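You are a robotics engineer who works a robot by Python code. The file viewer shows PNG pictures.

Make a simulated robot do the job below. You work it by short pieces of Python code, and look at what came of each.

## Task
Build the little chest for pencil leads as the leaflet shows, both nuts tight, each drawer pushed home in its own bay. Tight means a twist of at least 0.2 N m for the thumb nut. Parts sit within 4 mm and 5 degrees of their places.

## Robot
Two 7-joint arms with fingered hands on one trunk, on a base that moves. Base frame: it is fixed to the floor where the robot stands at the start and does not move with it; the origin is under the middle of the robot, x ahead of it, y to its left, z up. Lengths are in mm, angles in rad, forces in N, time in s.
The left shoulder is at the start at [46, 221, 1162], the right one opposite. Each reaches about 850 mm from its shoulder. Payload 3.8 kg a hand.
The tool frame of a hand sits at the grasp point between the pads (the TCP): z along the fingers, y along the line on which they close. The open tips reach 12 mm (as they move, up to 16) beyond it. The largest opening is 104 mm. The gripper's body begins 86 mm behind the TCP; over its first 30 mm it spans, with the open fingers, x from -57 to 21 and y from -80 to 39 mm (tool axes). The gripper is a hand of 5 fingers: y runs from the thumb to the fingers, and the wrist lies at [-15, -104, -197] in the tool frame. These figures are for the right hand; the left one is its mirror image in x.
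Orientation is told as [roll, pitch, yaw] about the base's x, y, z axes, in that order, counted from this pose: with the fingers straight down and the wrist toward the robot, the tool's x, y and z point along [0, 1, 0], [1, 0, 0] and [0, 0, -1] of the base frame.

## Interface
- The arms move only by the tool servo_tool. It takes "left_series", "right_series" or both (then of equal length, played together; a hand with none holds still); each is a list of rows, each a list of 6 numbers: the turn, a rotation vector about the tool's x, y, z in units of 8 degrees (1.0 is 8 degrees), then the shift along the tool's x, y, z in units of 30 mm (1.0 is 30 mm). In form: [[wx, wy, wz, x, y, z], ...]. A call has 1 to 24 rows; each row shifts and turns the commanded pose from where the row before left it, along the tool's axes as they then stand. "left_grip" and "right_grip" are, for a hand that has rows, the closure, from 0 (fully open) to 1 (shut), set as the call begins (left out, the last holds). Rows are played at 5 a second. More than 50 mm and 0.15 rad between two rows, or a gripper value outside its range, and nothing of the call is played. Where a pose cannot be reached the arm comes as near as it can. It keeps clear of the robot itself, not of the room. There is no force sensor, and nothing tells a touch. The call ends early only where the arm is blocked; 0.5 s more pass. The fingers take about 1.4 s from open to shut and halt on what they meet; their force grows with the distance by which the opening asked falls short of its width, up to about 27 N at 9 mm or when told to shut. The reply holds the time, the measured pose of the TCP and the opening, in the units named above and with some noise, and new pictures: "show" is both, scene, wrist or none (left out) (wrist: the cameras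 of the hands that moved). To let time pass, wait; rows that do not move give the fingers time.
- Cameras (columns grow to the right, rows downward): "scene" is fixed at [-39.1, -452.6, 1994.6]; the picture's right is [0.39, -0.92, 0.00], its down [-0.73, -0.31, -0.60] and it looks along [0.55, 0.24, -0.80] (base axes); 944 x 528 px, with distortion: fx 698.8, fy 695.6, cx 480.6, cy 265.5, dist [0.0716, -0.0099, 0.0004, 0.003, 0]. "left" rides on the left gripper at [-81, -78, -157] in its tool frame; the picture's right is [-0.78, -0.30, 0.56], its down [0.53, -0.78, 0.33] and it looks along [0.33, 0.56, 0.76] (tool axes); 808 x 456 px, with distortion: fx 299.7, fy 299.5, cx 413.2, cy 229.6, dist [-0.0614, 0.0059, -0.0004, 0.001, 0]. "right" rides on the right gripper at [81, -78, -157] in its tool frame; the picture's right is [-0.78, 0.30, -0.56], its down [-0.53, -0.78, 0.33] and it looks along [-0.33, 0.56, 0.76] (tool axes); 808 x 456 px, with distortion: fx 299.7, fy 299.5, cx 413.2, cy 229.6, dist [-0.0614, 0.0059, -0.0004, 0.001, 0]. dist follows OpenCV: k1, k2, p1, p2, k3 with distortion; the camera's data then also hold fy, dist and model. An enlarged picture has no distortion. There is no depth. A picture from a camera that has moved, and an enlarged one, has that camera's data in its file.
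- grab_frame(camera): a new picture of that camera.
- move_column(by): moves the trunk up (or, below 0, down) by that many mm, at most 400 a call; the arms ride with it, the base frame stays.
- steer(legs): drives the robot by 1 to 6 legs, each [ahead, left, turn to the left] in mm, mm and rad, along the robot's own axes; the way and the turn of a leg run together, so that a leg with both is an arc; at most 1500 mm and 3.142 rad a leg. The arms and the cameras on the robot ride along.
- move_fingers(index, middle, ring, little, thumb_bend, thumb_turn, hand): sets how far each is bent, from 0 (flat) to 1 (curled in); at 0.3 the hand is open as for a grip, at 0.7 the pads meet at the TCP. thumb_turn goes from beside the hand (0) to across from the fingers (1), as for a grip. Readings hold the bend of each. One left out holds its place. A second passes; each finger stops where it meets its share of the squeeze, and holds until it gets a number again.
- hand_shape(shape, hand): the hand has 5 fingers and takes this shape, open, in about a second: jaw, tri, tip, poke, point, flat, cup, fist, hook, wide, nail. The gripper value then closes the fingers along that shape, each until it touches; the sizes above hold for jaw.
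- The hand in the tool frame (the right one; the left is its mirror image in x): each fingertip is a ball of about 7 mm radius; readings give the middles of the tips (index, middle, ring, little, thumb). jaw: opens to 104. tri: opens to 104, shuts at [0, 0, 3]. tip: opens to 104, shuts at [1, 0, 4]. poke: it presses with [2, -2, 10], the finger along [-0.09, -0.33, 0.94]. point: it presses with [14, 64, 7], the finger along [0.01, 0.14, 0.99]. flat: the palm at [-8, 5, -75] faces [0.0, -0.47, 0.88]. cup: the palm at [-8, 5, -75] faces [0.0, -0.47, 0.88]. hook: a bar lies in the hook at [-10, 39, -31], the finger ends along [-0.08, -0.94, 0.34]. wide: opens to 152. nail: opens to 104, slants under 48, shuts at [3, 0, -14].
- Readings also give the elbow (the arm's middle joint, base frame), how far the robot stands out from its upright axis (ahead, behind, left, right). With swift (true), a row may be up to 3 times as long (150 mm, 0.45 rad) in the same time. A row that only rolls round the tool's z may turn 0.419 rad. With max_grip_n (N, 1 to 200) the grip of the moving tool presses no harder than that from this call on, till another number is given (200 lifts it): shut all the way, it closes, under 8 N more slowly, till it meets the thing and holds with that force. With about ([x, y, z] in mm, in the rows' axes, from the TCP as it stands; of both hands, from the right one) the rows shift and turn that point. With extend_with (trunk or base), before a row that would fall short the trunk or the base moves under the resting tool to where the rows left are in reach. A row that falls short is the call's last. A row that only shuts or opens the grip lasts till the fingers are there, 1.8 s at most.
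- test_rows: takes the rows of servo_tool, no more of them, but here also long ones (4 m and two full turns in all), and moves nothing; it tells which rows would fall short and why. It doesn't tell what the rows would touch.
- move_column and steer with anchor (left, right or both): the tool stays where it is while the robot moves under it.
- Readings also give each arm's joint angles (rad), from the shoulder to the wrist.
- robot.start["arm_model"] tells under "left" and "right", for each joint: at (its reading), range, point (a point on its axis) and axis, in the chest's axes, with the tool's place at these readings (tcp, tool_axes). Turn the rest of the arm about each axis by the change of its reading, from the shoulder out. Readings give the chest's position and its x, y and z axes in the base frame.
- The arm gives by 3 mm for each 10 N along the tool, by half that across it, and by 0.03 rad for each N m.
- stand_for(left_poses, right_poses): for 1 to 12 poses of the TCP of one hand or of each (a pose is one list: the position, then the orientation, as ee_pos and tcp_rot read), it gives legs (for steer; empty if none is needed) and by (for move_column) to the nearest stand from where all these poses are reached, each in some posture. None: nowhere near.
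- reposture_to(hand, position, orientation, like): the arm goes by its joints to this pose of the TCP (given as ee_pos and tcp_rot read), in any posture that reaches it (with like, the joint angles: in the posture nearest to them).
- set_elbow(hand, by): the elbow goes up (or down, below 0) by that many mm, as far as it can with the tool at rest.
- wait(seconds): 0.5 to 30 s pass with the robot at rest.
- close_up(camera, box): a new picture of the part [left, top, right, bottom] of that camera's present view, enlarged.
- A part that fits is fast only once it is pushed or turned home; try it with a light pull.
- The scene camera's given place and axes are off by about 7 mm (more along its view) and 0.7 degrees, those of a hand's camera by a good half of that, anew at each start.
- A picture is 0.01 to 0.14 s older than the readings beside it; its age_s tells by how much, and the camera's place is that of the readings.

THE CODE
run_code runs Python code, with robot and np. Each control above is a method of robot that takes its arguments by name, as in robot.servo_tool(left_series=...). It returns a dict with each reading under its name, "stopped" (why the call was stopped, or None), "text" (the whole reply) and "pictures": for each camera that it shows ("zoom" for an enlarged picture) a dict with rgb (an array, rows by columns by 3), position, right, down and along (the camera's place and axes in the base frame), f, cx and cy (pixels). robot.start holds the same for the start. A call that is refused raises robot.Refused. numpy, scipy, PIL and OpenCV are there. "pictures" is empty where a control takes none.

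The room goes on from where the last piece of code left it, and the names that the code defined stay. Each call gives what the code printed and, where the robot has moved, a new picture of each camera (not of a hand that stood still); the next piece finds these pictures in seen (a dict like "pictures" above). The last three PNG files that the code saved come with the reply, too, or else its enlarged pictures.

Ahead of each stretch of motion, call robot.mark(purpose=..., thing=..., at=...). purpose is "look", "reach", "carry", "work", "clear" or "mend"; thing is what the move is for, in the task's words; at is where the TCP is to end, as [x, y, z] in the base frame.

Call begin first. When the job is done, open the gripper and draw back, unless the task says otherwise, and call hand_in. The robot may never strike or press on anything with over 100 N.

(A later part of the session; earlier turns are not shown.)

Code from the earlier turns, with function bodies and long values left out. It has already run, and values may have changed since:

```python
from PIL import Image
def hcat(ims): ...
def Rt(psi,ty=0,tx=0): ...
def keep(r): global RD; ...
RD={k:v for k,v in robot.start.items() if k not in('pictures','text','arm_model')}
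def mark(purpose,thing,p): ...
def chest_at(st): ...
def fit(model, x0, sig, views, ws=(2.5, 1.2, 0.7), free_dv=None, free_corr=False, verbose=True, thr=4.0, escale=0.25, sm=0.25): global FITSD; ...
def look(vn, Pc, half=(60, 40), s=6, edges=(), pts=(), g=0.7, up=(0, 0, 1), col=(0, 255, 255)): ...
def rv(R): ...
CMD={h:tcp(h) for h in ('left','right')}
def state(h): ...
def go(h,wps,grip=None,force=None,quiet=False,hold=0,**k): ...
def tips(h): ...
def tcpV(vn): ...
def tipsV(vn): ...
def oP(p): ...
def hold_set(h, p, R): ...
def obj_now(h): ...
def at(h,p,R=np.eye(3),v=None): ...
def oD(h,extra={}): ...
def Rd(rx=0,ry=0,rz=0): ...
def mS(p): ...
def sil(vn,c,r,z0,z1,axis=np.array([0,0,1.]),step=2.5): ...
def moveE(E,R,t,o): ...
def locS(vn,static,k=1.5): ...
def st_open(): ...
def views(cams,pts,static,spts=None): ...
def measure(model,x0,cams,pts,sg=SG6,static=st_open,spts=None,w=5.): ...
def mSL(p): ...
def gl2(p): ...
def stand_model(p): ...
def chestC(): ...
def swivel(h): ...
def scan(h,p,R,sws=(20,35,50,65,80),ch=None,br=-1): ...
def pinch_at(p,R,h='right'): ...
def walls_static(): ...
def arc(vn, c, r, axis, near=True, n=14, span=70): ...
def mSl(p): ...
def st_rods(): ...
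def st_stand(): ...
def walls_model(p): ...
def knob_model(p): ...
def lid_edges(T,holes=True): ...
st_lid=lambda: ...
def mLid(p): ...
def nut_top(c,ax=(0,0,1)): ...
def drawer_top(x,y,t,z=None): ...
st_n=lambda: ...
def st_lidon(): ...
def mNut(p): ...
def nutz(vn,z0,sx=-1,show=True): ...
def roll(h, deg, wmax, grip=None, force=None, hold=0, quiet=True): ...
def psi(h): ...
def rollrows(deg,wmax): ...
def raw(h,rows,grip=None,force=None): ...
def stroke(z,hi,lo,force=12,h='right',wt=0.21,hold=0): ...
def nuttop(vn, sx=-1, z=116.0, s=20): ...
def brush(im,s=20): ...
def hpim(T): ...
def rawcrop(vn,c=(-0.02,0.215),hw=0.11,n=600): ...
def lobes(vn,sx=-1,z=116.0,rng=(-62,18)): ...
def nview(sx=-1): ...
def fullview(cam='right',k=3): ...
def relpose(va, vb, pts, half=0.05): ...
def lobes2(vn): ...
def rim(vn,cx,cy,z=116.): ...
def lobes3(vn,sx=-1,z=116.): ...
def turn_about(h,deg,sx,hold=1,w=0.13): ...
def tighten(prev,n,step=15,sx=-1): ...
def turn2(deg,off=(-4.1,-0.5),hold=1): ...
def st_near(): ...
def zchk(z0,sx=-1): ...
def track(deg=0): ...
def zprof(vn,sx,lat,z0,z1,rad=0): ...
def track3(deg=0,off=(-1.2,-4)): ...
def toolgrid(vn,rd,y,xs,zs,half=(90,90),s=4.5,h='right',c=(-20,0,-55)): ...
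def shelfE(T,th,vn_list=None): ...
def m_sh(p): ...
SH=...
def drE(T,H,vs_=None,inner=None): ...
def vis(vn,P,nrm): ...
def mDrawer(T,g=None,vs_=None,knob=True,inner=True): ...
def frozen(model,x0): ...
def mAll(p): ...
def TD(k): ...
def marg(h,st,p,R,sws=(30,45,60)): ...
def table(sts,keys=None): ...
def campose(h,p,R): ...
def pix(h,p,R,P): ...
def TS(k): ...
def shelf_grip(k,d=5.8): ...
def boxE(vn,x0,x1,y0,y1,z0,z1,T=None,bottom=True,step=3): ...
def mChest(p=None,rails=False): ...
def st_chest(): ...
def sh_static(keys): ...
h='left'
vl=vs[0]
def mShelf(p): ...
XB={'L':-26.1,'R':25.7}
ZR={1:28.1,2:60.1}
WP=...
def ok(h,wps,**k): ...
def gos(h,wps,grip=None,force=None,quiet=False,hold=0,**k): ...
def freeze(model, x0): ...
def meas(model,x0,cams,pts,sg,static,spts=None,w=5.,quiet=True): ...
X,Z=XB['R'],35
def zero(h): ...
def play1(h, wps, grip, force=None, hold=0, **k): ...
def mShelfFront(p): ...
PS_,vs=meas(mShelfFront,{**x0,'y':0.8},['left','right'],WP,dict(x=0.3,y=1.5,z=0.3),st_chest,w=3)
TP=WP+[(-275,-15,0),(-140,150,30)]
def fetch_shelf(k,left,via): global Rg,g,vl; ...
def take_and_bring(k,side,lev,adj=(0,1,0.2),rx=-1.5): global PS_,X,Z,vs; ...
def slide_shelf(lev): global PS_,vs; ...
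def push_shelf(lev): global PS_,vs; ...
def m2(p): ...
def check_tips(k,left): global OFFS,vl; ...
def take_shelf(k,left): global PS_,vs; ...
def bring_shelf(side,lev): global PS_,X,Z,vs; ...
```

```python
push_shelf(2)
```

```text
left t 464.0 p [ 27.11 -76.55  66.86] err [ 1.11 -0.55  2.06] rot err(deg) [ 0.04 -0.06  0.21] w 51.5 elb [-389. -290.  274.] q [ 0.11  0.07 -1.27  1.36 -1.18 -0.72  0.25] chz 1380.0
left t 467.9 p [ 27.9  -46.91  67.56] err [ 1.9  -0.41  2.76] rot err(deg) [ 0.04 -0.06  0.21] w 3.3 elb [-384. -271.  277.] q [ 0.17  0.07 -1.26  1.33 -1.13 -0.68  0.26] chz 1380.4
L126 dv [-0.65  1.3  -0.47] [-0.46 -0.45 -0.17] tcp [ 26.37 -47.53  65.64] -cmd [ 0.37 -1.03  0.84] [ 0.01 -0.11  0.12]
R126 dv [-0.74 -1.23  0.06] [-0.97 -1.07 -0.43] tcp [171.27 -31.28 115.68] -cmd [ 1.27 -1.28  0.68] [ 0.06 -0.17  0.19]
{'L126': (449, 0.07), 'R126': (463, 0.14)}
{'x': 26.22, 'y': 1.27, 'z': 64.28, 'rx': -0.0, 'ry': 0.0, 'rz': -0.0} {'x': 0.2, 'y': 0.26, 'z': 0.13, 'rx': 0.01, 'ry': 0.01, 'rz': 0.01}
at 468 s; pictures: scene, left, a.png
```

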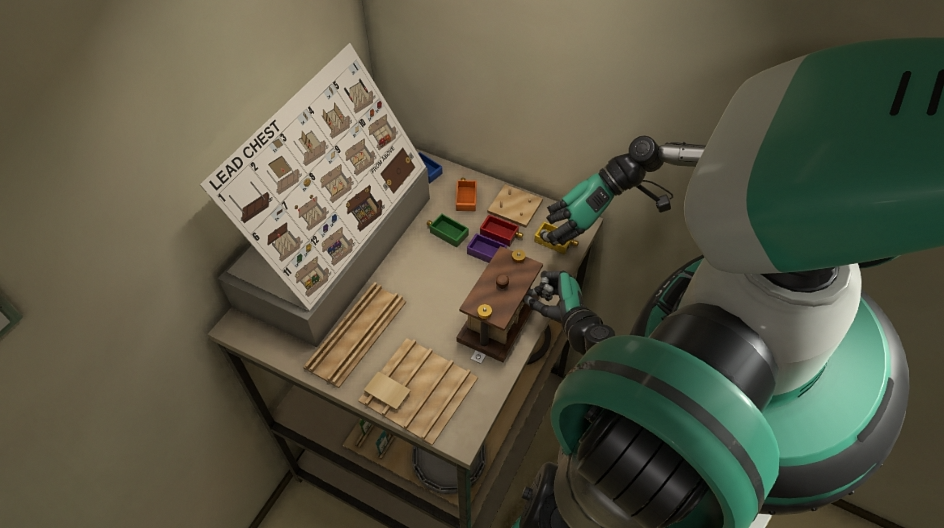

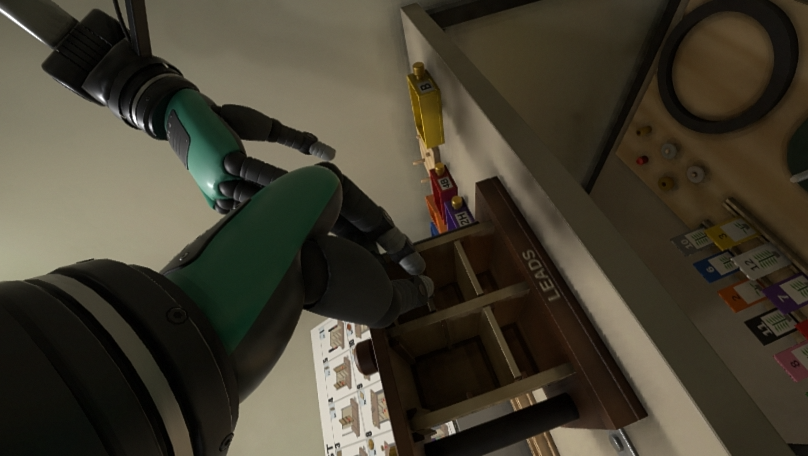

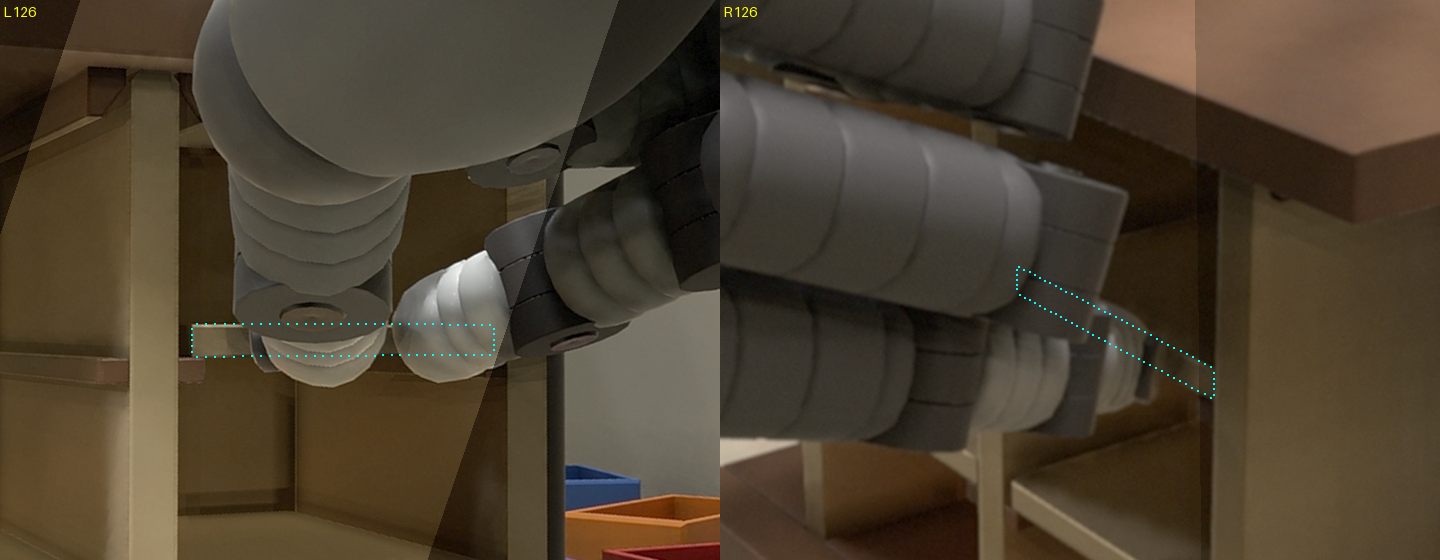

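```python
mark('clear','shelf',(X,-66,66))
c,R=CMD[h]; go(h,[((X,-62,65),R,12)],quiet=True)
g,Rg=shelf_grip('1',6.0); g=g+[0.3,0.3,0.5]; mark('reach','shelf',g)
via=[((5,-82,62),Rt(0,60)),((-160,-78,44),Rt(-2,60)),((-240,5,28),Rt(-4,60))]
gos(h,via+[(g+[-1,-16,14],Rg,20),(g+[-0.4,-5,3.5],Rg,8),(g,Rg,4)],grip=0.47,hold=2,blend=15)
check_tips('1','1')
```

```text
left t 472.2 p [-242.62   77.48    3.16] err [ 0.81 -0.69  0.84] rot err(deg) [ 0.24 -0.42  0.04] w 53.4 elb [-556. -211.  338.] q [ 0.29  0.73 -1.25  1.39 -1.75 -0.36  1.31] chz 1380.4
bias [-0.3  -1.38 -0.51] tips [[34.4, 5.2, 0.3], [-35.6, 4.9, 1.6]] pinch centre [0.1  4.93 0.4 ] correction [-0.02  1.08 -0.4 ]
at 472 s; pictures: scene, left, a.png
```

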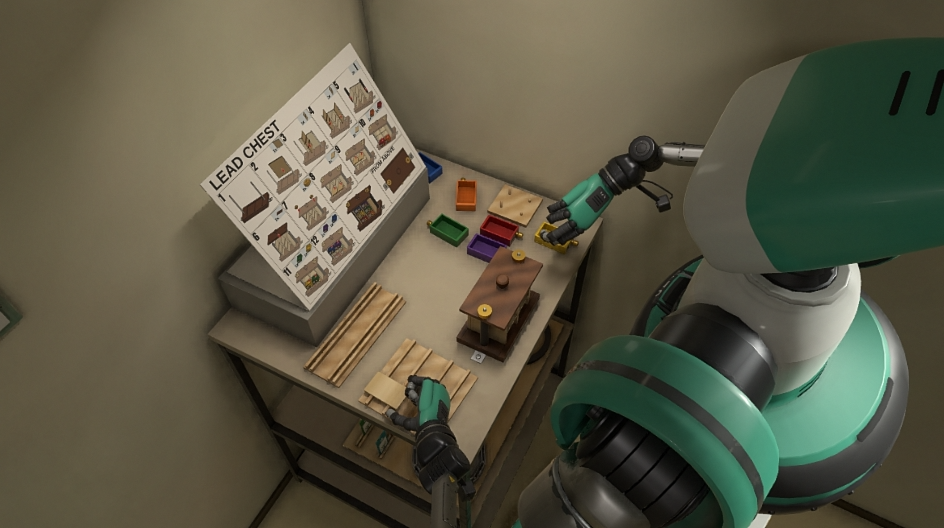

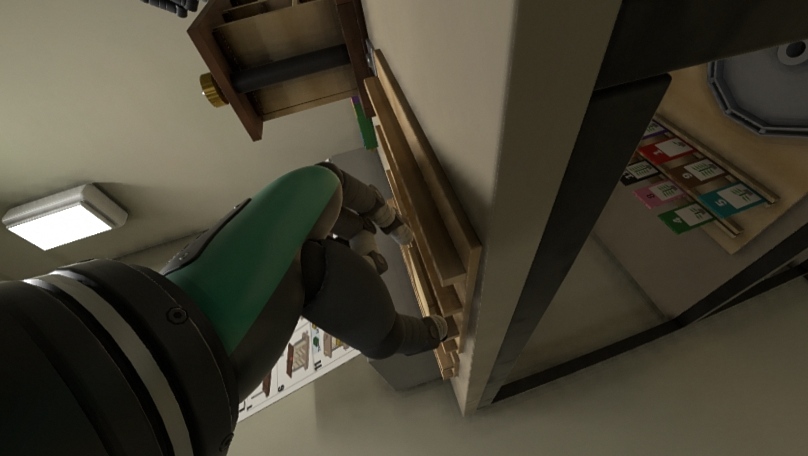

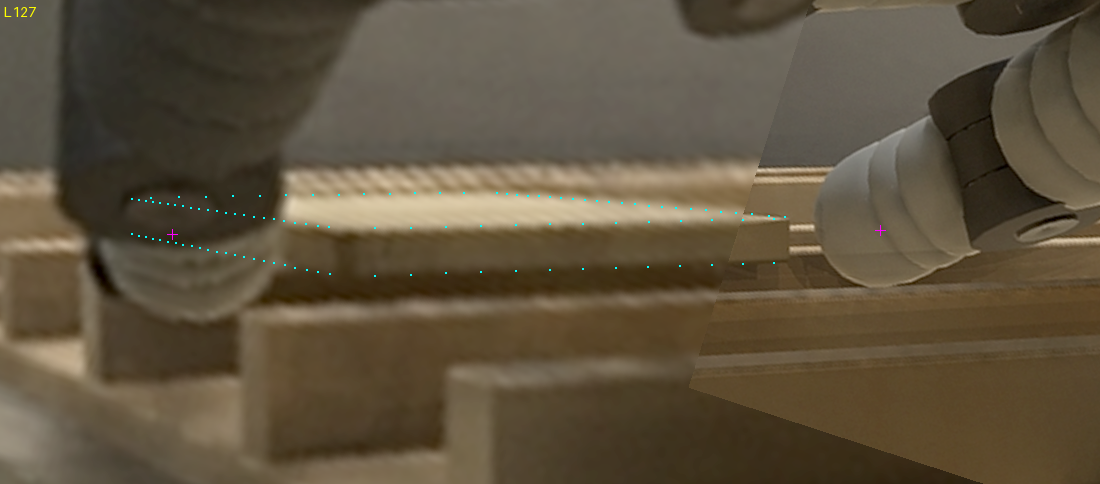

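```python
p,_=tcpV(vl); CMD[h]=(p,CMD[h][1]); go(h,[(p+[0,0.9,-1.0],None,2)],quiet=True,hold=1)
TP=WP+[(-285,-15,0),(-140,150,30),(-285,60,-10),(-285,150,30)]
check_tips('1','1'); take_shelf('1','')
```

```text
bias [ 0.06 -0.35  0.39] tips [[34.4, 5.7, -0.3], [-35.6, 5.4, 1.0]] pinch centre [ 0.12  5.48 -0.22] correction [-0.08  0.53  0.22]
w 40.9 40.9 [[-0.4, 27.0, 3.5], [0.3, -28.5, 2.5]]
L129 dv [0.32 1.53 0.29] [-0.26  0.1  -0.78] tcp [-243.07   72.82   18.07] -cmd [ 0.59  0.48 -0.13] [ 0.14 -0.35  0.  ]
{'L129': (435, 0.14), 'S129': (142, 0.07)}
{'x': -238.8, 'y': 109.71, 'z': 12.24, 'rx': -4.78, 'ry': 0.16, 'rz': -3.68} {'x': 0.14, 'y': 0.18, 'z': 0.3, 'rx': 0.17, 'ry': 0.24, 'rz': 0.23}
at 475 s; pictures: scene, left, a.png
```

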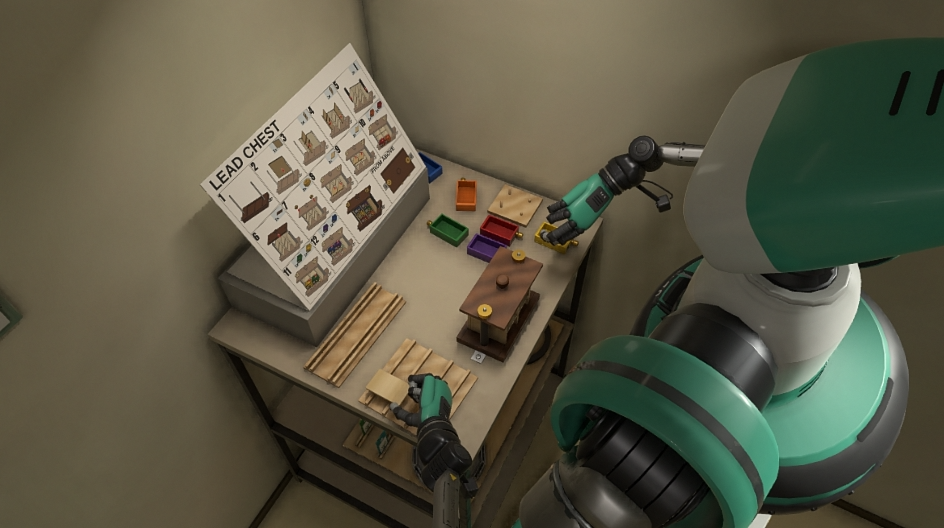

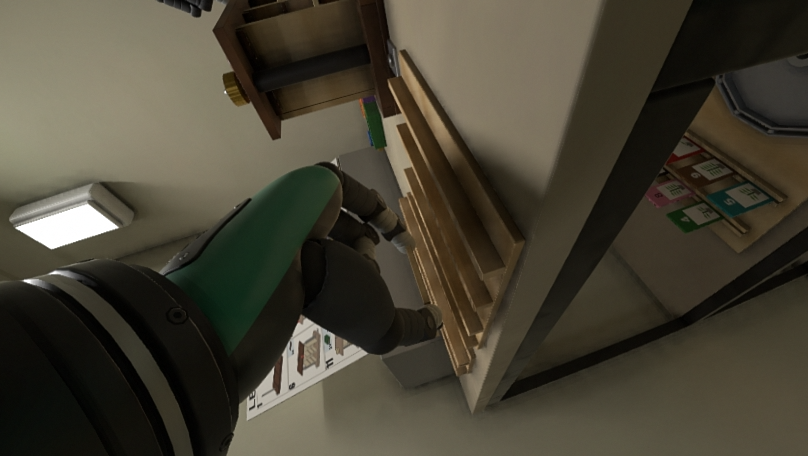

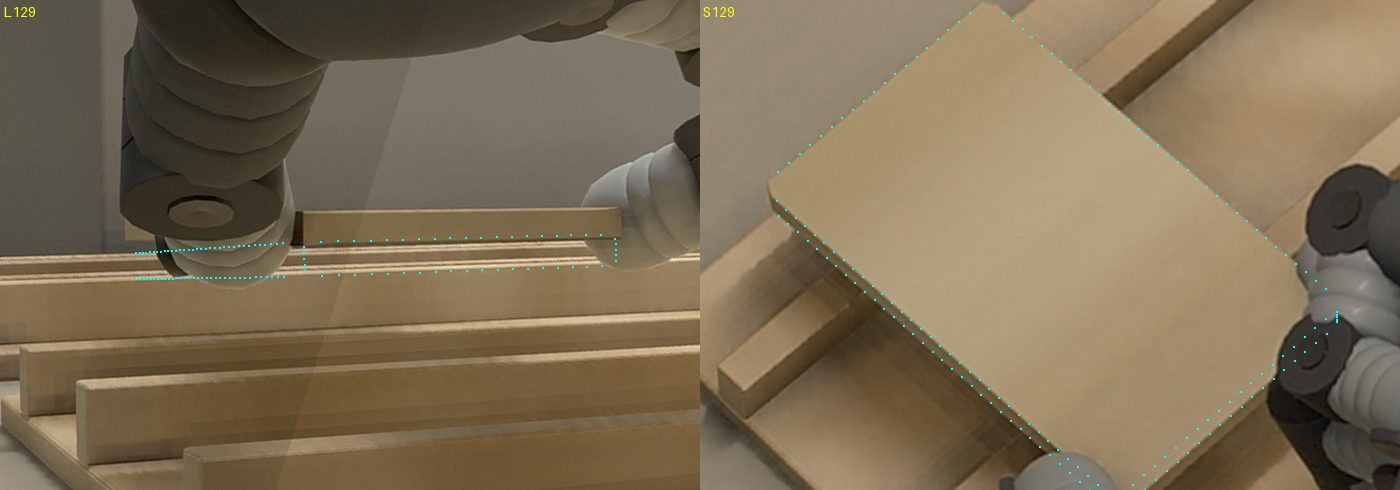

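```python
x0={**PS_,'x':-241.0,'y':107.2,'z':16.4,'rx':-3.2,'rz':-4}
m=freeze(mShelf,x0); PS_=fit(m,x0,dict(x=1,y=1,z=0.7,rx=1,ry=1,rz=1),vs,ws=(1.2,0.7,0.5)); print(PS_)
bring_shelf('L',2)
```

```text
{'L129': (91, 0.19), 'S129': (151, 0.06)}
{'x': -240.44, 'y': 107.26, 'z': 16.52, 'rx': -3.32, 'ry': 0.01, 'rz': -3.27}
left t 478.5 p [ -25.3  -113.36   70.06] err [2.03 1.23 1.51] rot err(deg) [ 0.26 -0.26  0.03] w 40.9 elb [-445. -306.  273.] q [ 0.01  0.25 -1.3   1.58 -1.19 -0.75  0.24] chz 1380.7
L130 dv [0.78 0.5  0.65] [ 0.26  0.17 -0.46] tcp [ -26.55 -113.1    68.63] -cmd [0.78 1.49 0.07] [ 0.28 -0.32  0.04]
R130 dv [-0.85 -1.07  0.18] [-2.14 -0.8  -1.24] tcp [171.07 -30.98 115.63] -cmd [ 1.07 -0.98  0.63] [-0.02 -0.18  0.14]
{'L130': (623, 0.07), 'R130': (655, 0.14)}
{'x': -26.69, 'y': -79.75, 'z': 68.26, 'rx': -2.13, 'ry': 0.52, 'rz': 0.5} {'x': 0.29, 'y': 0.22, 'z': 0.11, 'rx': 0.14, 'ry': 0.17, 'rz': 0.45}
at 479 s; pictures: scene, left, a.png
```

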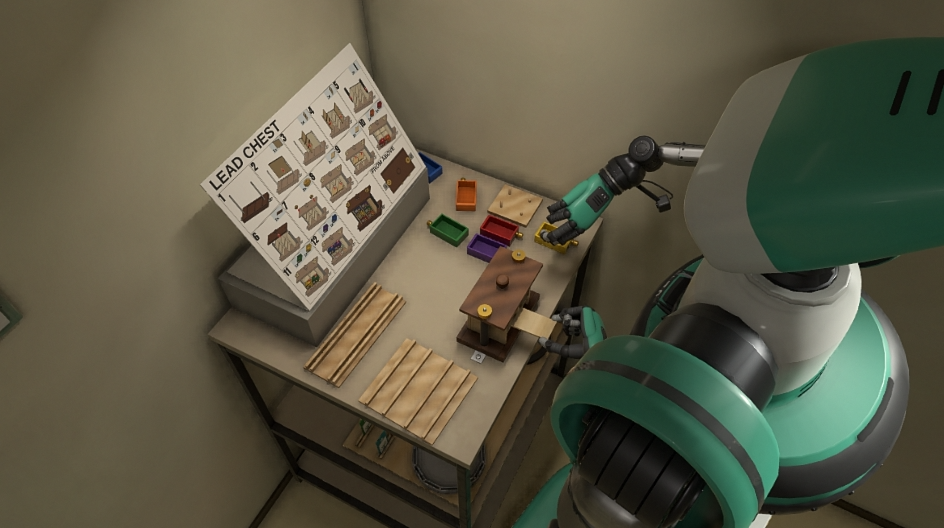

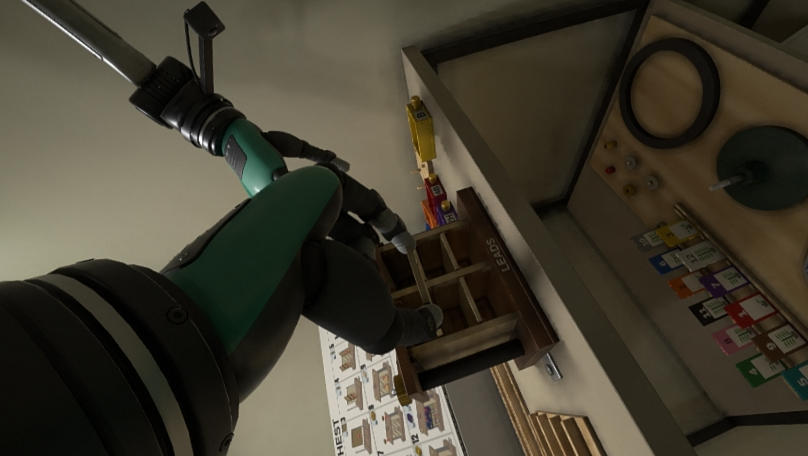

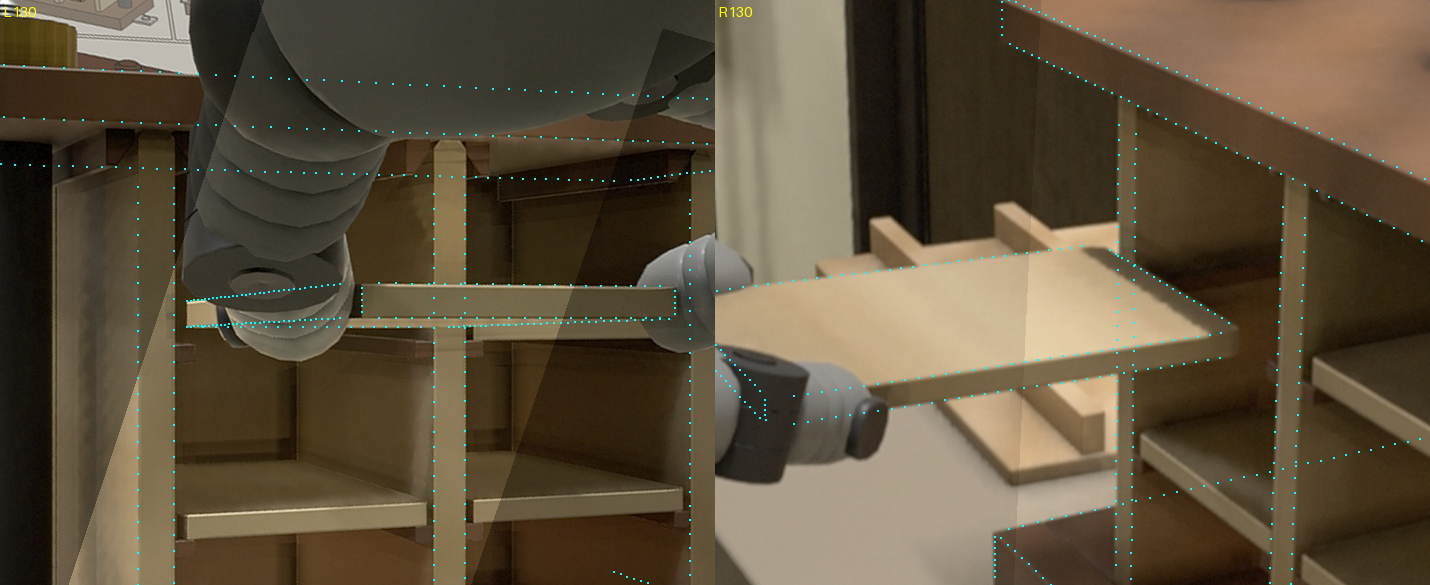

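```python
slide_shelf(2)
```

```text
left t 480.9 p [-26.52 -54.08  66.26] err [0.53 1.75 1.76] rot err(deg) [ 0.21 -0.22  0.01] w 40.9 elb [-440. -278.  275.] q [ 0.1   0.25 -1.24  1.51 -1.16 -0.65  0.27] chz 1380.7
L131 dv [0.1  1.55 1.47] [ 0.45 -0.44  0.88] tcp [-27.04 -54.61  65.25] -cmd [-0.    1.22  0.75] [ 0.24 -0.27  0.02]
R131 dv [-0.79 -1.04  0.24] [-1.84 -1.15 -0.92] tcp [171.3  -30.93 115.63] -cmd [ 1.3  -0.93  0.63] [-0.01 -0.19  0.16]
{'L131': (566, 0.1), 'R131': (608, 0.15)}
{'x': -26.97, 'y': -22.98, 'z': 64.67, 'rx': -2.45, 'ry': -0.51, 'rz': -0.74} {'x': 0.28, 'y': 0.27, 'z': 0.11, 'rx': 0.16, 'ry': 0.22, 'rz': 0.42}
at 481 s; pictures: scene, left, a.png
```

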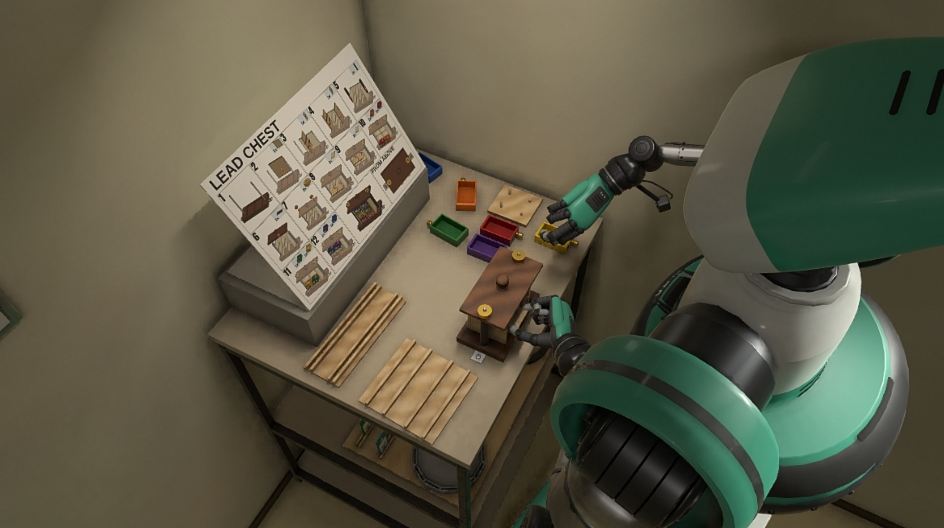

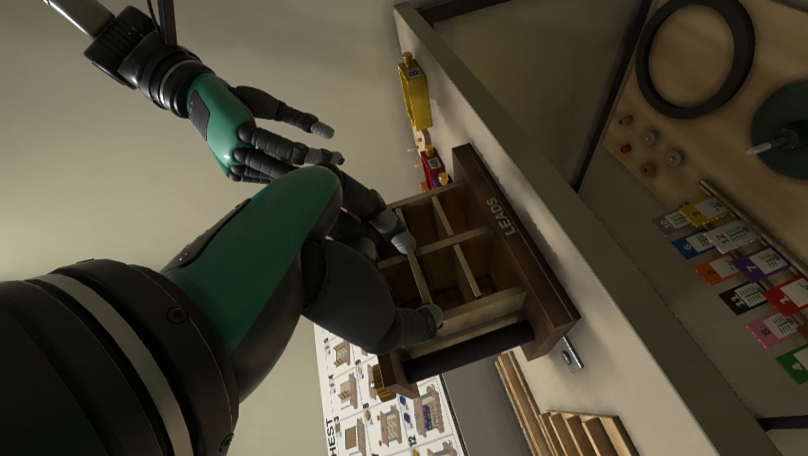

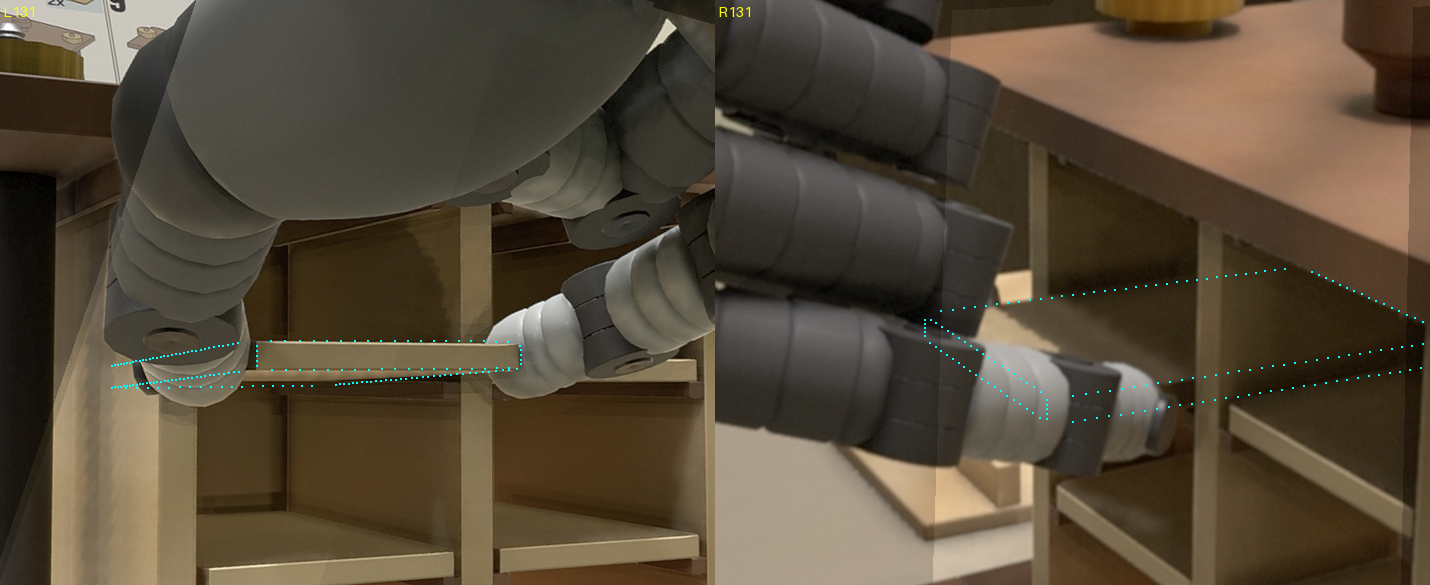

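```python
push_shelf(2)
```

```text
left t 483.0 p [-24.54 -75.09  65.66] err [1.26 0.91 0.86] rot err(deg) [ 0.2  -0.33  0.01] w 51.2 elb [-441. -291.  275.] q [ 0.06  0.24 -1.26  1.53 -1.19 -0.68  0.27] chz 1380.7
left t 486.5 p [-26.02 -47.33  65.26] err [-0.22 -0.83  0.46] rot err(deg) [ 0.2  -0.33  0.01] w 1.8 elb [-437. -277.  276.] q [ 0.11  0.24 -1.23  1.5  -1.15 -0.64  0.27] chz 1380.7
L132 dv [ 0.02 -0.15  0.12] [ 0.15  0.26 -0.46] tcp [-24.9  -48.22  64.43] -cmd [ 0.9  -1.72 -0.37] [ 0.34 -0.23  0.1 ]
R132 dv [-0.69 -1.13  0.24] [-1.76 -0.94 -0.52] tcp [171.37 -31.41 115.82] -cmd [ 1.37 -1.41  0.82] [ 0.02 -0.17  0.18]
{'L132': (502, 0.1), 'R132': (543, 0.13)}
{'x': -26.01, 'y': 1.07, 'z': 64.46, 'rx': -0.0, 'ry': -0.0, 'rz': -0.0} {'x': 0.21, 'y': 0.24, 'z': 0.13, 'rx': 0.01, 'ry': 0.01, 'rz': 0.01}
at 487 s; pictures: scene, left, a.png
```

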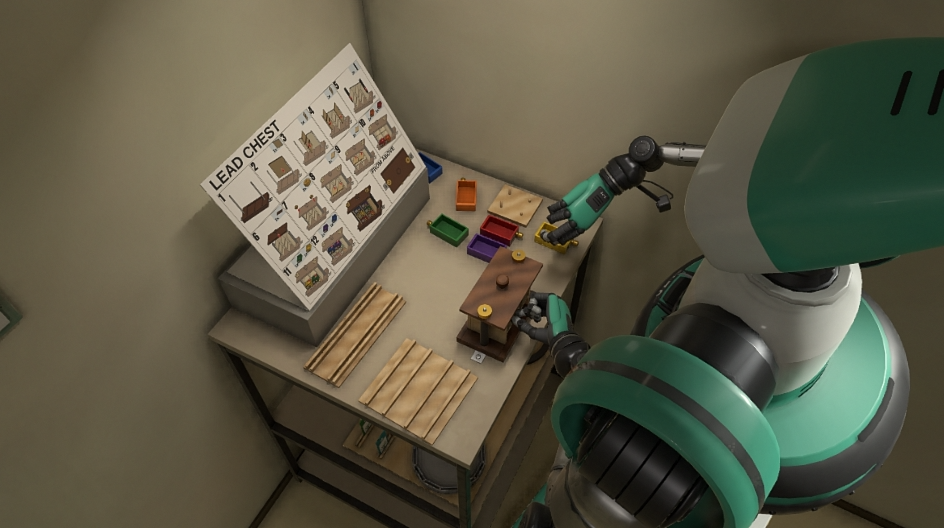

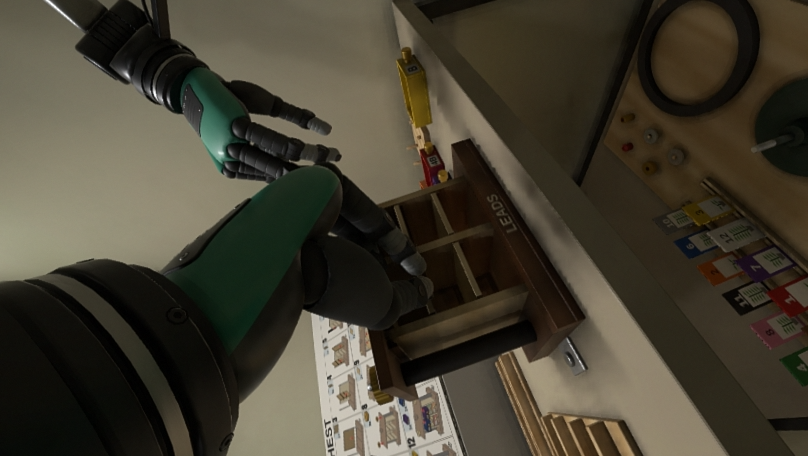

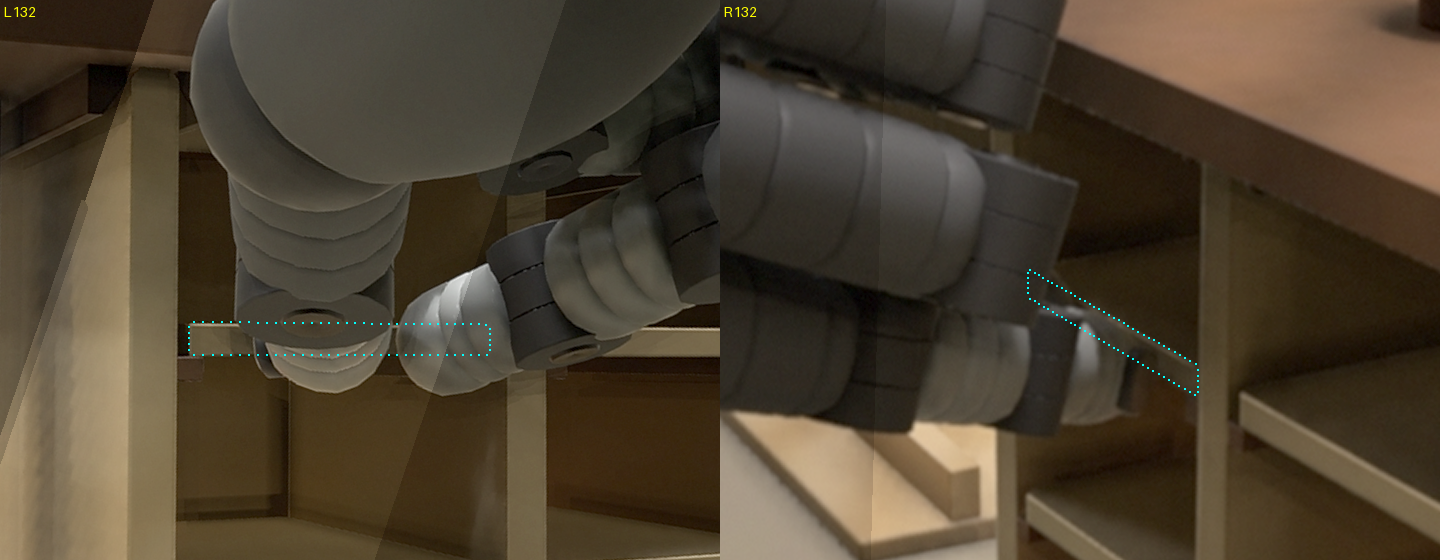

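```python
print(swivel('right'))
for z in (1380,1330,1280):
    ch=chest_at((-186,-379,78,z)); print(z)
    print('  now ',scan('right',(170,-30,115),Rt(180,-42),sws=(35,45,55,65,80),ch=ch))
    print('  red ',scan('right',(200,68,-1),Rt(176,-52),sws=(35,45,55,65,80),ch=ch))
    print('  ins ',scan('right',(-26,-115,18),Rt(176,-56),sws=(35,45,55,65,80),ch=ch))
    print('  insT',scan('right',(26,-115,82),Rt(180,-56),sws=(35,45,55,65,80),ch=ch))
    print('  Lobs',scan('left',(-180,-40,50),Rt(0,50),sws=(35,45,55,65,80),ch=ch))
z=robot.close_up(camera='scene',box=[255,150,435,315])['pictures']['zoom']; Image.fromarray(z['rgb']).rotate(-38,Image.BICUBIC,expand=False).save('/tmp/a.png')
look('R78',(20,380,200),(220,130),3.2).save('/tmp/b.png') if False else None
```

```text
76.0
1380
  now  35: m0.67 j7 X152 Z305 | 45: m0.69 j7 X182 Z322 | 55: m0.69 j7 X210 Z342 | 65: m0.68 j7 X237 Z365 | 80: m0.61 j7 X270 Z404
  red  35: m-0.10 j7 X157 Z334 | 45: m-0.12 j7 X165 Z338 | 55: m-0.14 j7 X172 Z343 | 65: m-0.11 j7 X179 Z348 | 80: m-0.04 j7 X188 Z357
  ins  35: m0.08 j7 X123 Z320 | 45: m-0.03 j7 X156 Z327 | 55: m0.08 j7 X185 Z337 | 65: m-0.09 j5 X211 Z348 | 80: m0.82 j4 X239 Z365
  insT 35: m0.29 j7 X86 Z323 | 45: m0.30 j7 X125 Z334 | 55: m0.29 j7 X162 Z348 | 65: m0.24 j7 X197 Z363 | 80: m-0.06 j7 X242 Z389
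  Lobs 35: m0.69 j4 X-556 Z321 | 45: m0.69 j4 X-565 Z333 | 55: m0.69 j4 X-567 Z347 | 65: m0.69 j4 X-562 Z363 | 80: m0.63 j3 X-543 Z389
1330
  now  35: m0.70 j6 X163 Z259 | 45: m0.73 j4 X194 Z280 | 55: m0.73 j4 X224 Z304 | 65: m0.73 j4 X251 Z332 | 80: m0.73 j4 X285 Z377
  red  35: m0.22 j7 X167 Z264 | 45: m0.21 j7 X185 Z274 | 55: m0.18 j7 X203 Z286 | 65: m0.12 j7 X219 Z300 | 80: m0.00 j7 X240 Z322
  ins  35: m0.38 j7 X134 Z287 | 45: m0.40 j7 X170 Z296 | 55: m0.34 j7 X203 Z307 | 65: m0.35 j5 X231 Z320 | 80: m0.59 j4 X263 Z341
  insT 35: m0.41 j4 X91 Z287 | 45: m0.41 j4 X133 Z301 | 55: m0.41 j4 X173 Z318 | 65: m0.41 j4 X210 Z336 | 80: m0.31 j7 X257 Z367
  Lobs 35: m0.48 j4 X-572 Z281 | 45: m0.48 j4 X-582 Z295 | 55: m0.48 j4 X-585 Z311 | 65: m0.48 j4 X-581 Z329 | 80: m0.48 j4 X-562 Z358
1280
  now  35: m0.57 j4 X175 Z215 | 45: m0.57 j4 X207 Z239 | 55: m0.57 j4 X236 Z267 | 65: m0.57 j4 X263 Z299 | 80: m0.57 j4 X296 Z351
  red  35: m0.43 j7 X176 Z211 | 45: m0.42 j7 X200 Z225 | 55: m0.40 j7 X222 Z242 | 65: m0.35 j7 X243 Z262 | 80: m0.20 j7 X269 Z293
  ins  35: m0.38 j4 X142 Z255 | 45: m0.38 j4 X182 Z266 | 55: m0.38 j4 X217 Z279 | 65: m0.38 j4 X247 Z293 | 80: m0.38 j4 X281 Z317
  insT 35: m0.22 j4 X94 Z251 | 45: m0.22 j4 X138 Z268 | 55: m0.22 j4 X180 Z287 | 65: m0.22 j4 X218 Z309 | 80: m0.22 j4 X267 Z345
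  Lobs 35: m0.29 j4 X-584 Z240 | 45: m0.29 j4 X-595 Z255 | 55: m0.29 j4 X-599 Z273 | 65: m0.29 j4 X-596 Z293 | 80: m0.29 j4 X-577 Z328
at 487 s; pictures: a.png
```

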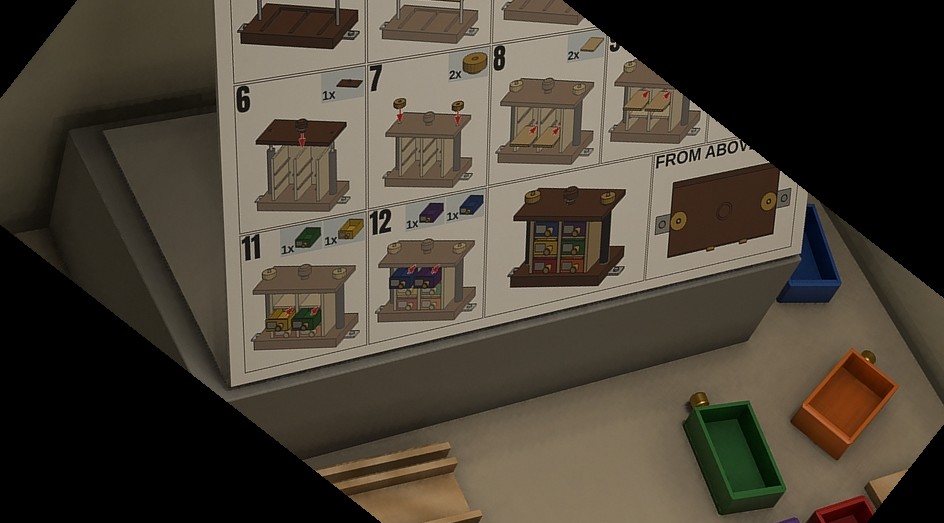

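```python
mark('clear','shelf',(-185,-38,52))
gos('left',[((-26,-64,65),None,14),((-60,-80,62),Rt(0,58)),((-165,-70,55),Rt(0,52)),((-185,-38,52),Rt(0,50))],grip=0.85,blend=15)
h='right'; TO=TD('O'); gO=pinch_at(TO(0,34.5,-7),Rt(26))
mark('reach','orange drawer',gO+[0,0,30])
keep(robot.set_elbow(hand='right',by=-85)); keep(robot.hand_shape(shape='tip',hand='right'))
keep(robot.move_column(by=-110,anchor='both')); state('right'); state('left'); print(swivel('right'),RD['chest position'])
for ty in (-10,0,10): print(ty,scan(h,gO,Rt(26,ty),sws=(25,35,45,55,65)),'\n   ',scan(h,(186,3,2),Rt(232,ty),sws=(35,45,55,65,80)))
```

```text
left t 488.3 p [-183.03  -38.2    52.06] err [ 1.97 -0.2   0.06] rot err(deg) [ 0.36 -0.29  0.26] w 17.1 elb [-573. -264.  332.] q [ 0.05  0.74 -1.15  1.87 -0.77 -0.52  0.27] chz 1381.1
right t 492.8 p [168.04 -28.82 116.76] err [-1.96  1.18  1.76] rot err(deg) [-0.   -0.17  0.17] w 93.3 elb [ 201. -469.  223.] q [-0.19  0.63  0.26  1.95  1.47 -1.29 -2.03] chz 1273.3
left t 492.8 p [-183.68  -38.95   52.36] err [ 1.32 -0.95  0.36] rot err(deg) [ 0.48 -0.11  0.38] w 17.1 elb [-607. -236.  260.] q [ 0.17  0.92 -1.18  2.27 -0.47 -0.75  0.05] chz 1273.3
42.0 [447.4, -585.7, 1273.3]
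-10  
    35: m0.04 j6 X175 Z265 | 45: m0.10 j6 X188 Z274 | 55: m0.16 j6 X200 Z286 | 65: m0.22 j6 X210 Z299 | 80: m0.32 j6 X221 Z320
0 25: m0.52 j2 X100 Z287 | 35: m0.52 j4 X109 Z292 | 45: m0.52 j4 X117 Z298 | 55: m0.52 j4 X124 Z304 | 65: m0.52 j4 X130 Z312 
    35: m0.01 j6 X161 Z273 | 45: m0.06 j6 X173 Z282 | 55: m0.11 j6 X183 Z292 | 65: m0.17 j6 X192 Z303 | 80: m0.26 j6 X201 Z322
10 25: m0.60 j2 X119 Z252 | 35: m0.67 j2 X134 Z260 | 45: m0.73 j2 X148 Z270 | 55: m0.78 j2 X160 Z281 | 65: m0.80 j4 X170 Z295 
    35: m0.01 j6 X140 Z288 | 45: m0.04 j6 X149 Z294 | 55: m0.08 j6 X156 Z301 | 65: m0.13 j6 X162 Z309 | 80: m0.19 j6 X169 Z323
at 493 s; pictures: scene, right, left
```

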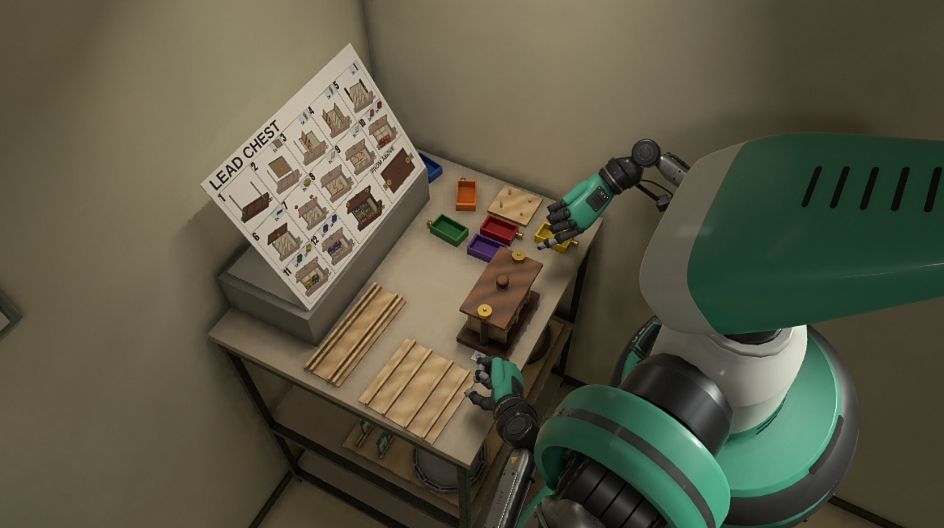

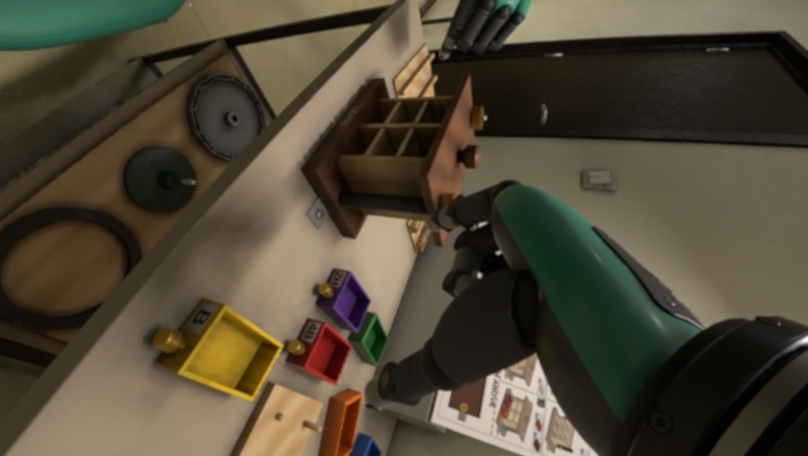

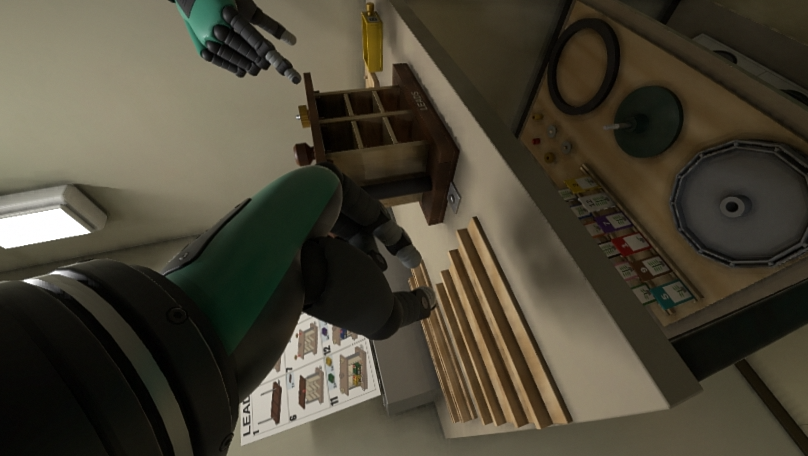

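```python
CMD['right']=(CMD['right'][0]+[-0.5,0.5,1.0],CMD['right'][1])
RO=Rt(26); hov=gO+[0,0,28]
print(scan(h,(190,60,90),Rt(110,-15)))
gos(h,[((190,60,95),Rt(110,-15)),((218,175,60),Rt(42,0)),(hov,RO,15)],grip=0.78,hold=2,w=0.148)
def dr_static(keys,vs_=None):
    E=[]
    for k in keys: E+=mDrawer(TD(k),vs_=vs_,knob=False,inner=False)
    return E
DP=[(100,50,-17),(330,50,-17),(330,260,5),(110,250,5)]
vs=views(['right'],DP,lambda:dr_static('OGRP')); vr=vs[0]
look(vr,TO(0,25,-5),(60,40),8,edges=dr_static('O'),pts=tipsV(vr)[[0,4]]).save('/tmp/a.png')
```

```text
20: m0.69 j4 X137 Z185 | 35: m0.69 j4 X190 Z211 | 50: m0.69 j4 X236 Z248 | 65: m0.69 j4 X272 Z294 | 80: m0.69 j4 X297 Z345
right t 499.7 p [226.85 197.49  29.16] err [ 0.09 -0.41 -0.64] rot err(deg) [-0.05 -0.15  0.22] w 23.9 elb [ 107. -189.  271.] q [ 0.85  0.13 -0.35  0.75 -0.25 -1.22  1.16] chz 1270.9
search score 0.235  shift [ 2.44  1.04 -0.08  0.04 -0.12 -0.08]
{'R133': (292, 0.12)}
R133 dv [-2.56 -0.67  0.02] [0.19 1.22 0.67] tcp [224.25 198.23  29.78] -cmd [-2.51  0.32 -0.02] [-0.17 -0.14  0.41]
at 500 s; pictures: scene, right, a.png
```

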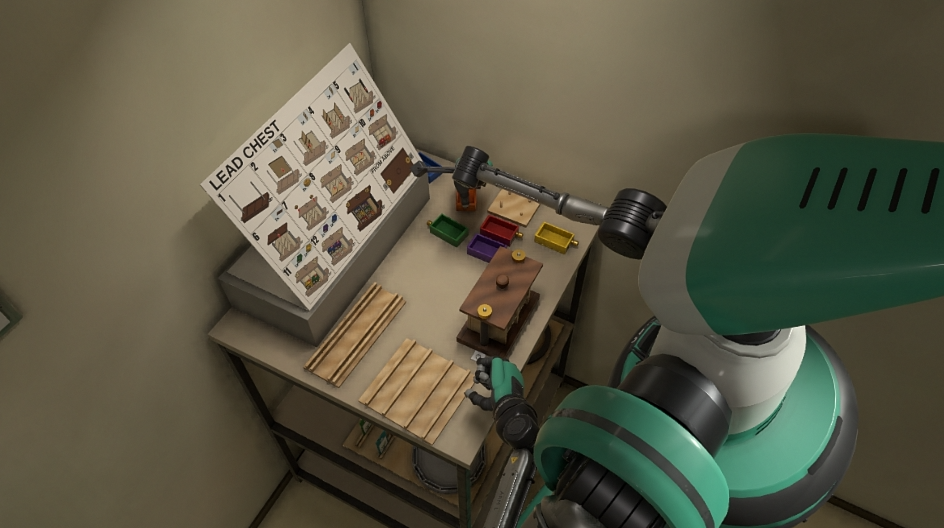

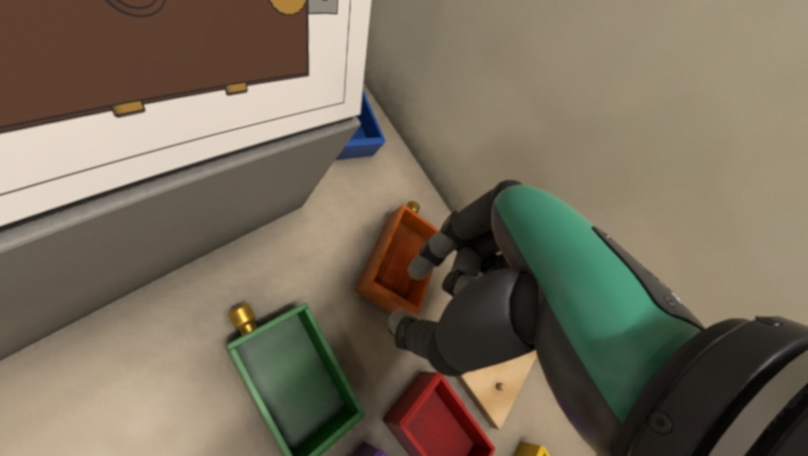

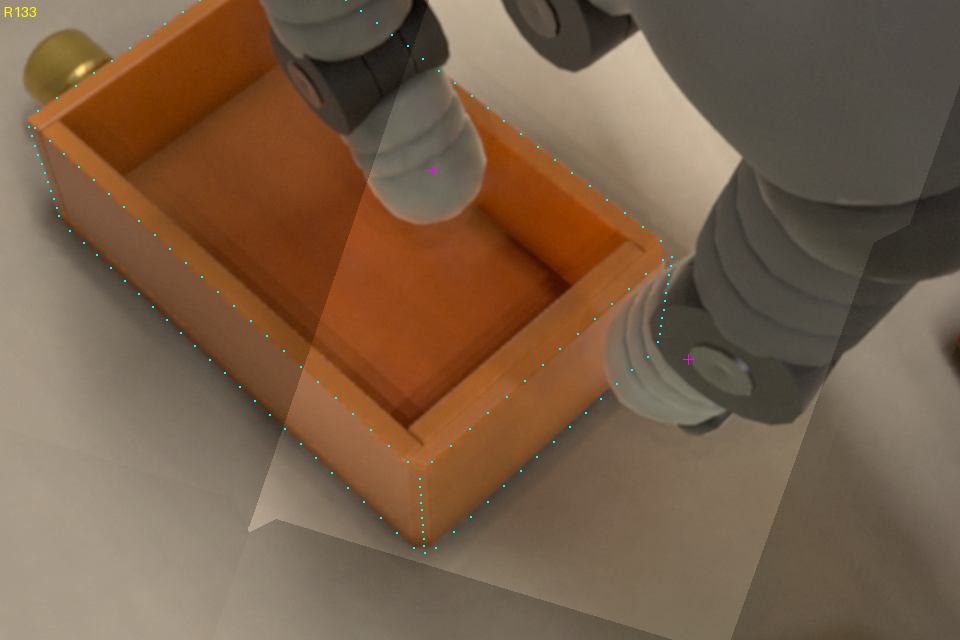

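```python
import inspect
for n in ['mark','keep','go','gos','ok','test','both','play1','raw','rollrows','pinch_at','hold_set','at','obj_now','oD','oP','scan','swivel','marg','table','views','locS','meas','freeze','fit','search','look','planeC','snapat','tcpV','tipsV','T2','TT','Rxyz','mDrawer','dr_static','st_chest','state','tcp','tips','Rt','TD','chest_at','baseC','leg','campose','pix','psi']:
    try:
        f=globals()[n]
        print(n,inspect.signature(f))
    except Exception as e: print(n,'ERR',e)
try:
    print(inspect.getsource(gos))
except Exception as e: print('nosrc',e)
print(state('right'))
print(CMD['right'])
print(gO)
```

```text
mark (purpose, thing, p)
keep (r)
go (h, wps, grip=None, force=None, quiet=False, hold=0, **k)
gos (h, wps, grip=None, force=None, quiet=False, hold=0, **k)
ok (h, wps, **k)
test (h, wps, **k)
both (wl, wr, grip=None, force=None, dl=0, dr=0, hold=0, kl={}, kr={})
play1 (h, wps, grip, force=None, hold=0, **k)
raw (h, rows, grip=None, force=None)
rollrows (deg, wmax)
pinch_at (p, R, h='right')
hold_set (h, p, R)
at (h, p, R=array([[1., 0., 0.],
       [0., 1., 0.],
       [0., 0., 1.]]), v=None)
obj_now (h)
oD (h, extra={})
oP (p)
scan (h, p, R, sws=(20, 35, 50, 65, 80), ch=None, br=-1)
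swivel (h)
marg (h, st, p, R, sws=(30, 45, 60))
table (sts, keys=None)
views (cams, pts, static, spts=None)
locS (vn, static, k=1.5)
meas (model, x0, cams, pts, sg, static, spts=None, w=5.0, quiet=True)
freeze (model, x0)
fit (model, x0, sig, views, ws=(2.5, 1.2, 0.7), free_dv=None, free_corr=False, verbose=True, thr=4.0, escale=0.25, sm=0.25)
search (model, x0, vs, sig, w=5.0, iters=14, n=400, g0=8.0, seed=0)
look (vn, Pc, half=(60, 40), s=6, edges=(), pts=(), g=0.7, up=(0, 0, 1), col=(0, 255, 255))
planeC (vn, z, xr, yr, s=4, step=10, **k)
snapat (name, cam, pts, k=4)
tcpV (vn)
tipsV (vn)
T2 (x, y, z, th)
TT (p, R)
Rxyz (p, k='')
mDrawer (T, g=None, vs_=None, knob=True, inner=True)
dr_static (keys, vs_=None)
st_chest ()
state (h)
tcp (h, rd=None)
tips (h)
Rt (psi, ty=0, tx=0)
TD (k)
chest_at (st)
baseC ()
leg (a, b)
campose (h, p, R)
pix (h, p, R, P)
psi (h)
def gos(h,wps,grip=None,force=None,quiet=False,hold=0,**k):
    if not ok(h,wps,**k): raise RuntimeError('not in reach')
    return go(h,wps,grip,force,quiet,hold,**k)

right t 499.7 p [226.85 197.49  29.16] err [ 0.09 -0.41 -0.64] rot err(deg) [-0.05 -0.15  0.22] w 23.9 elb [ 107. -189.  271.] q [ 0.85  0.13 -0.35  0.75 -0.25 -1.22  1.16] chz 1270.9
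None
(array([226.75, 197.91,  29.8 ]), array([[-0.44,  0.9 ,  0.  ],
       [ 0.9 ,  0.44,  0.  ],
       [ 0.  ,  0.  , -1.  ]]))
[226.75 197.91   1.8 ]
at 500 s; pictures: none, as the robot has not moved
```

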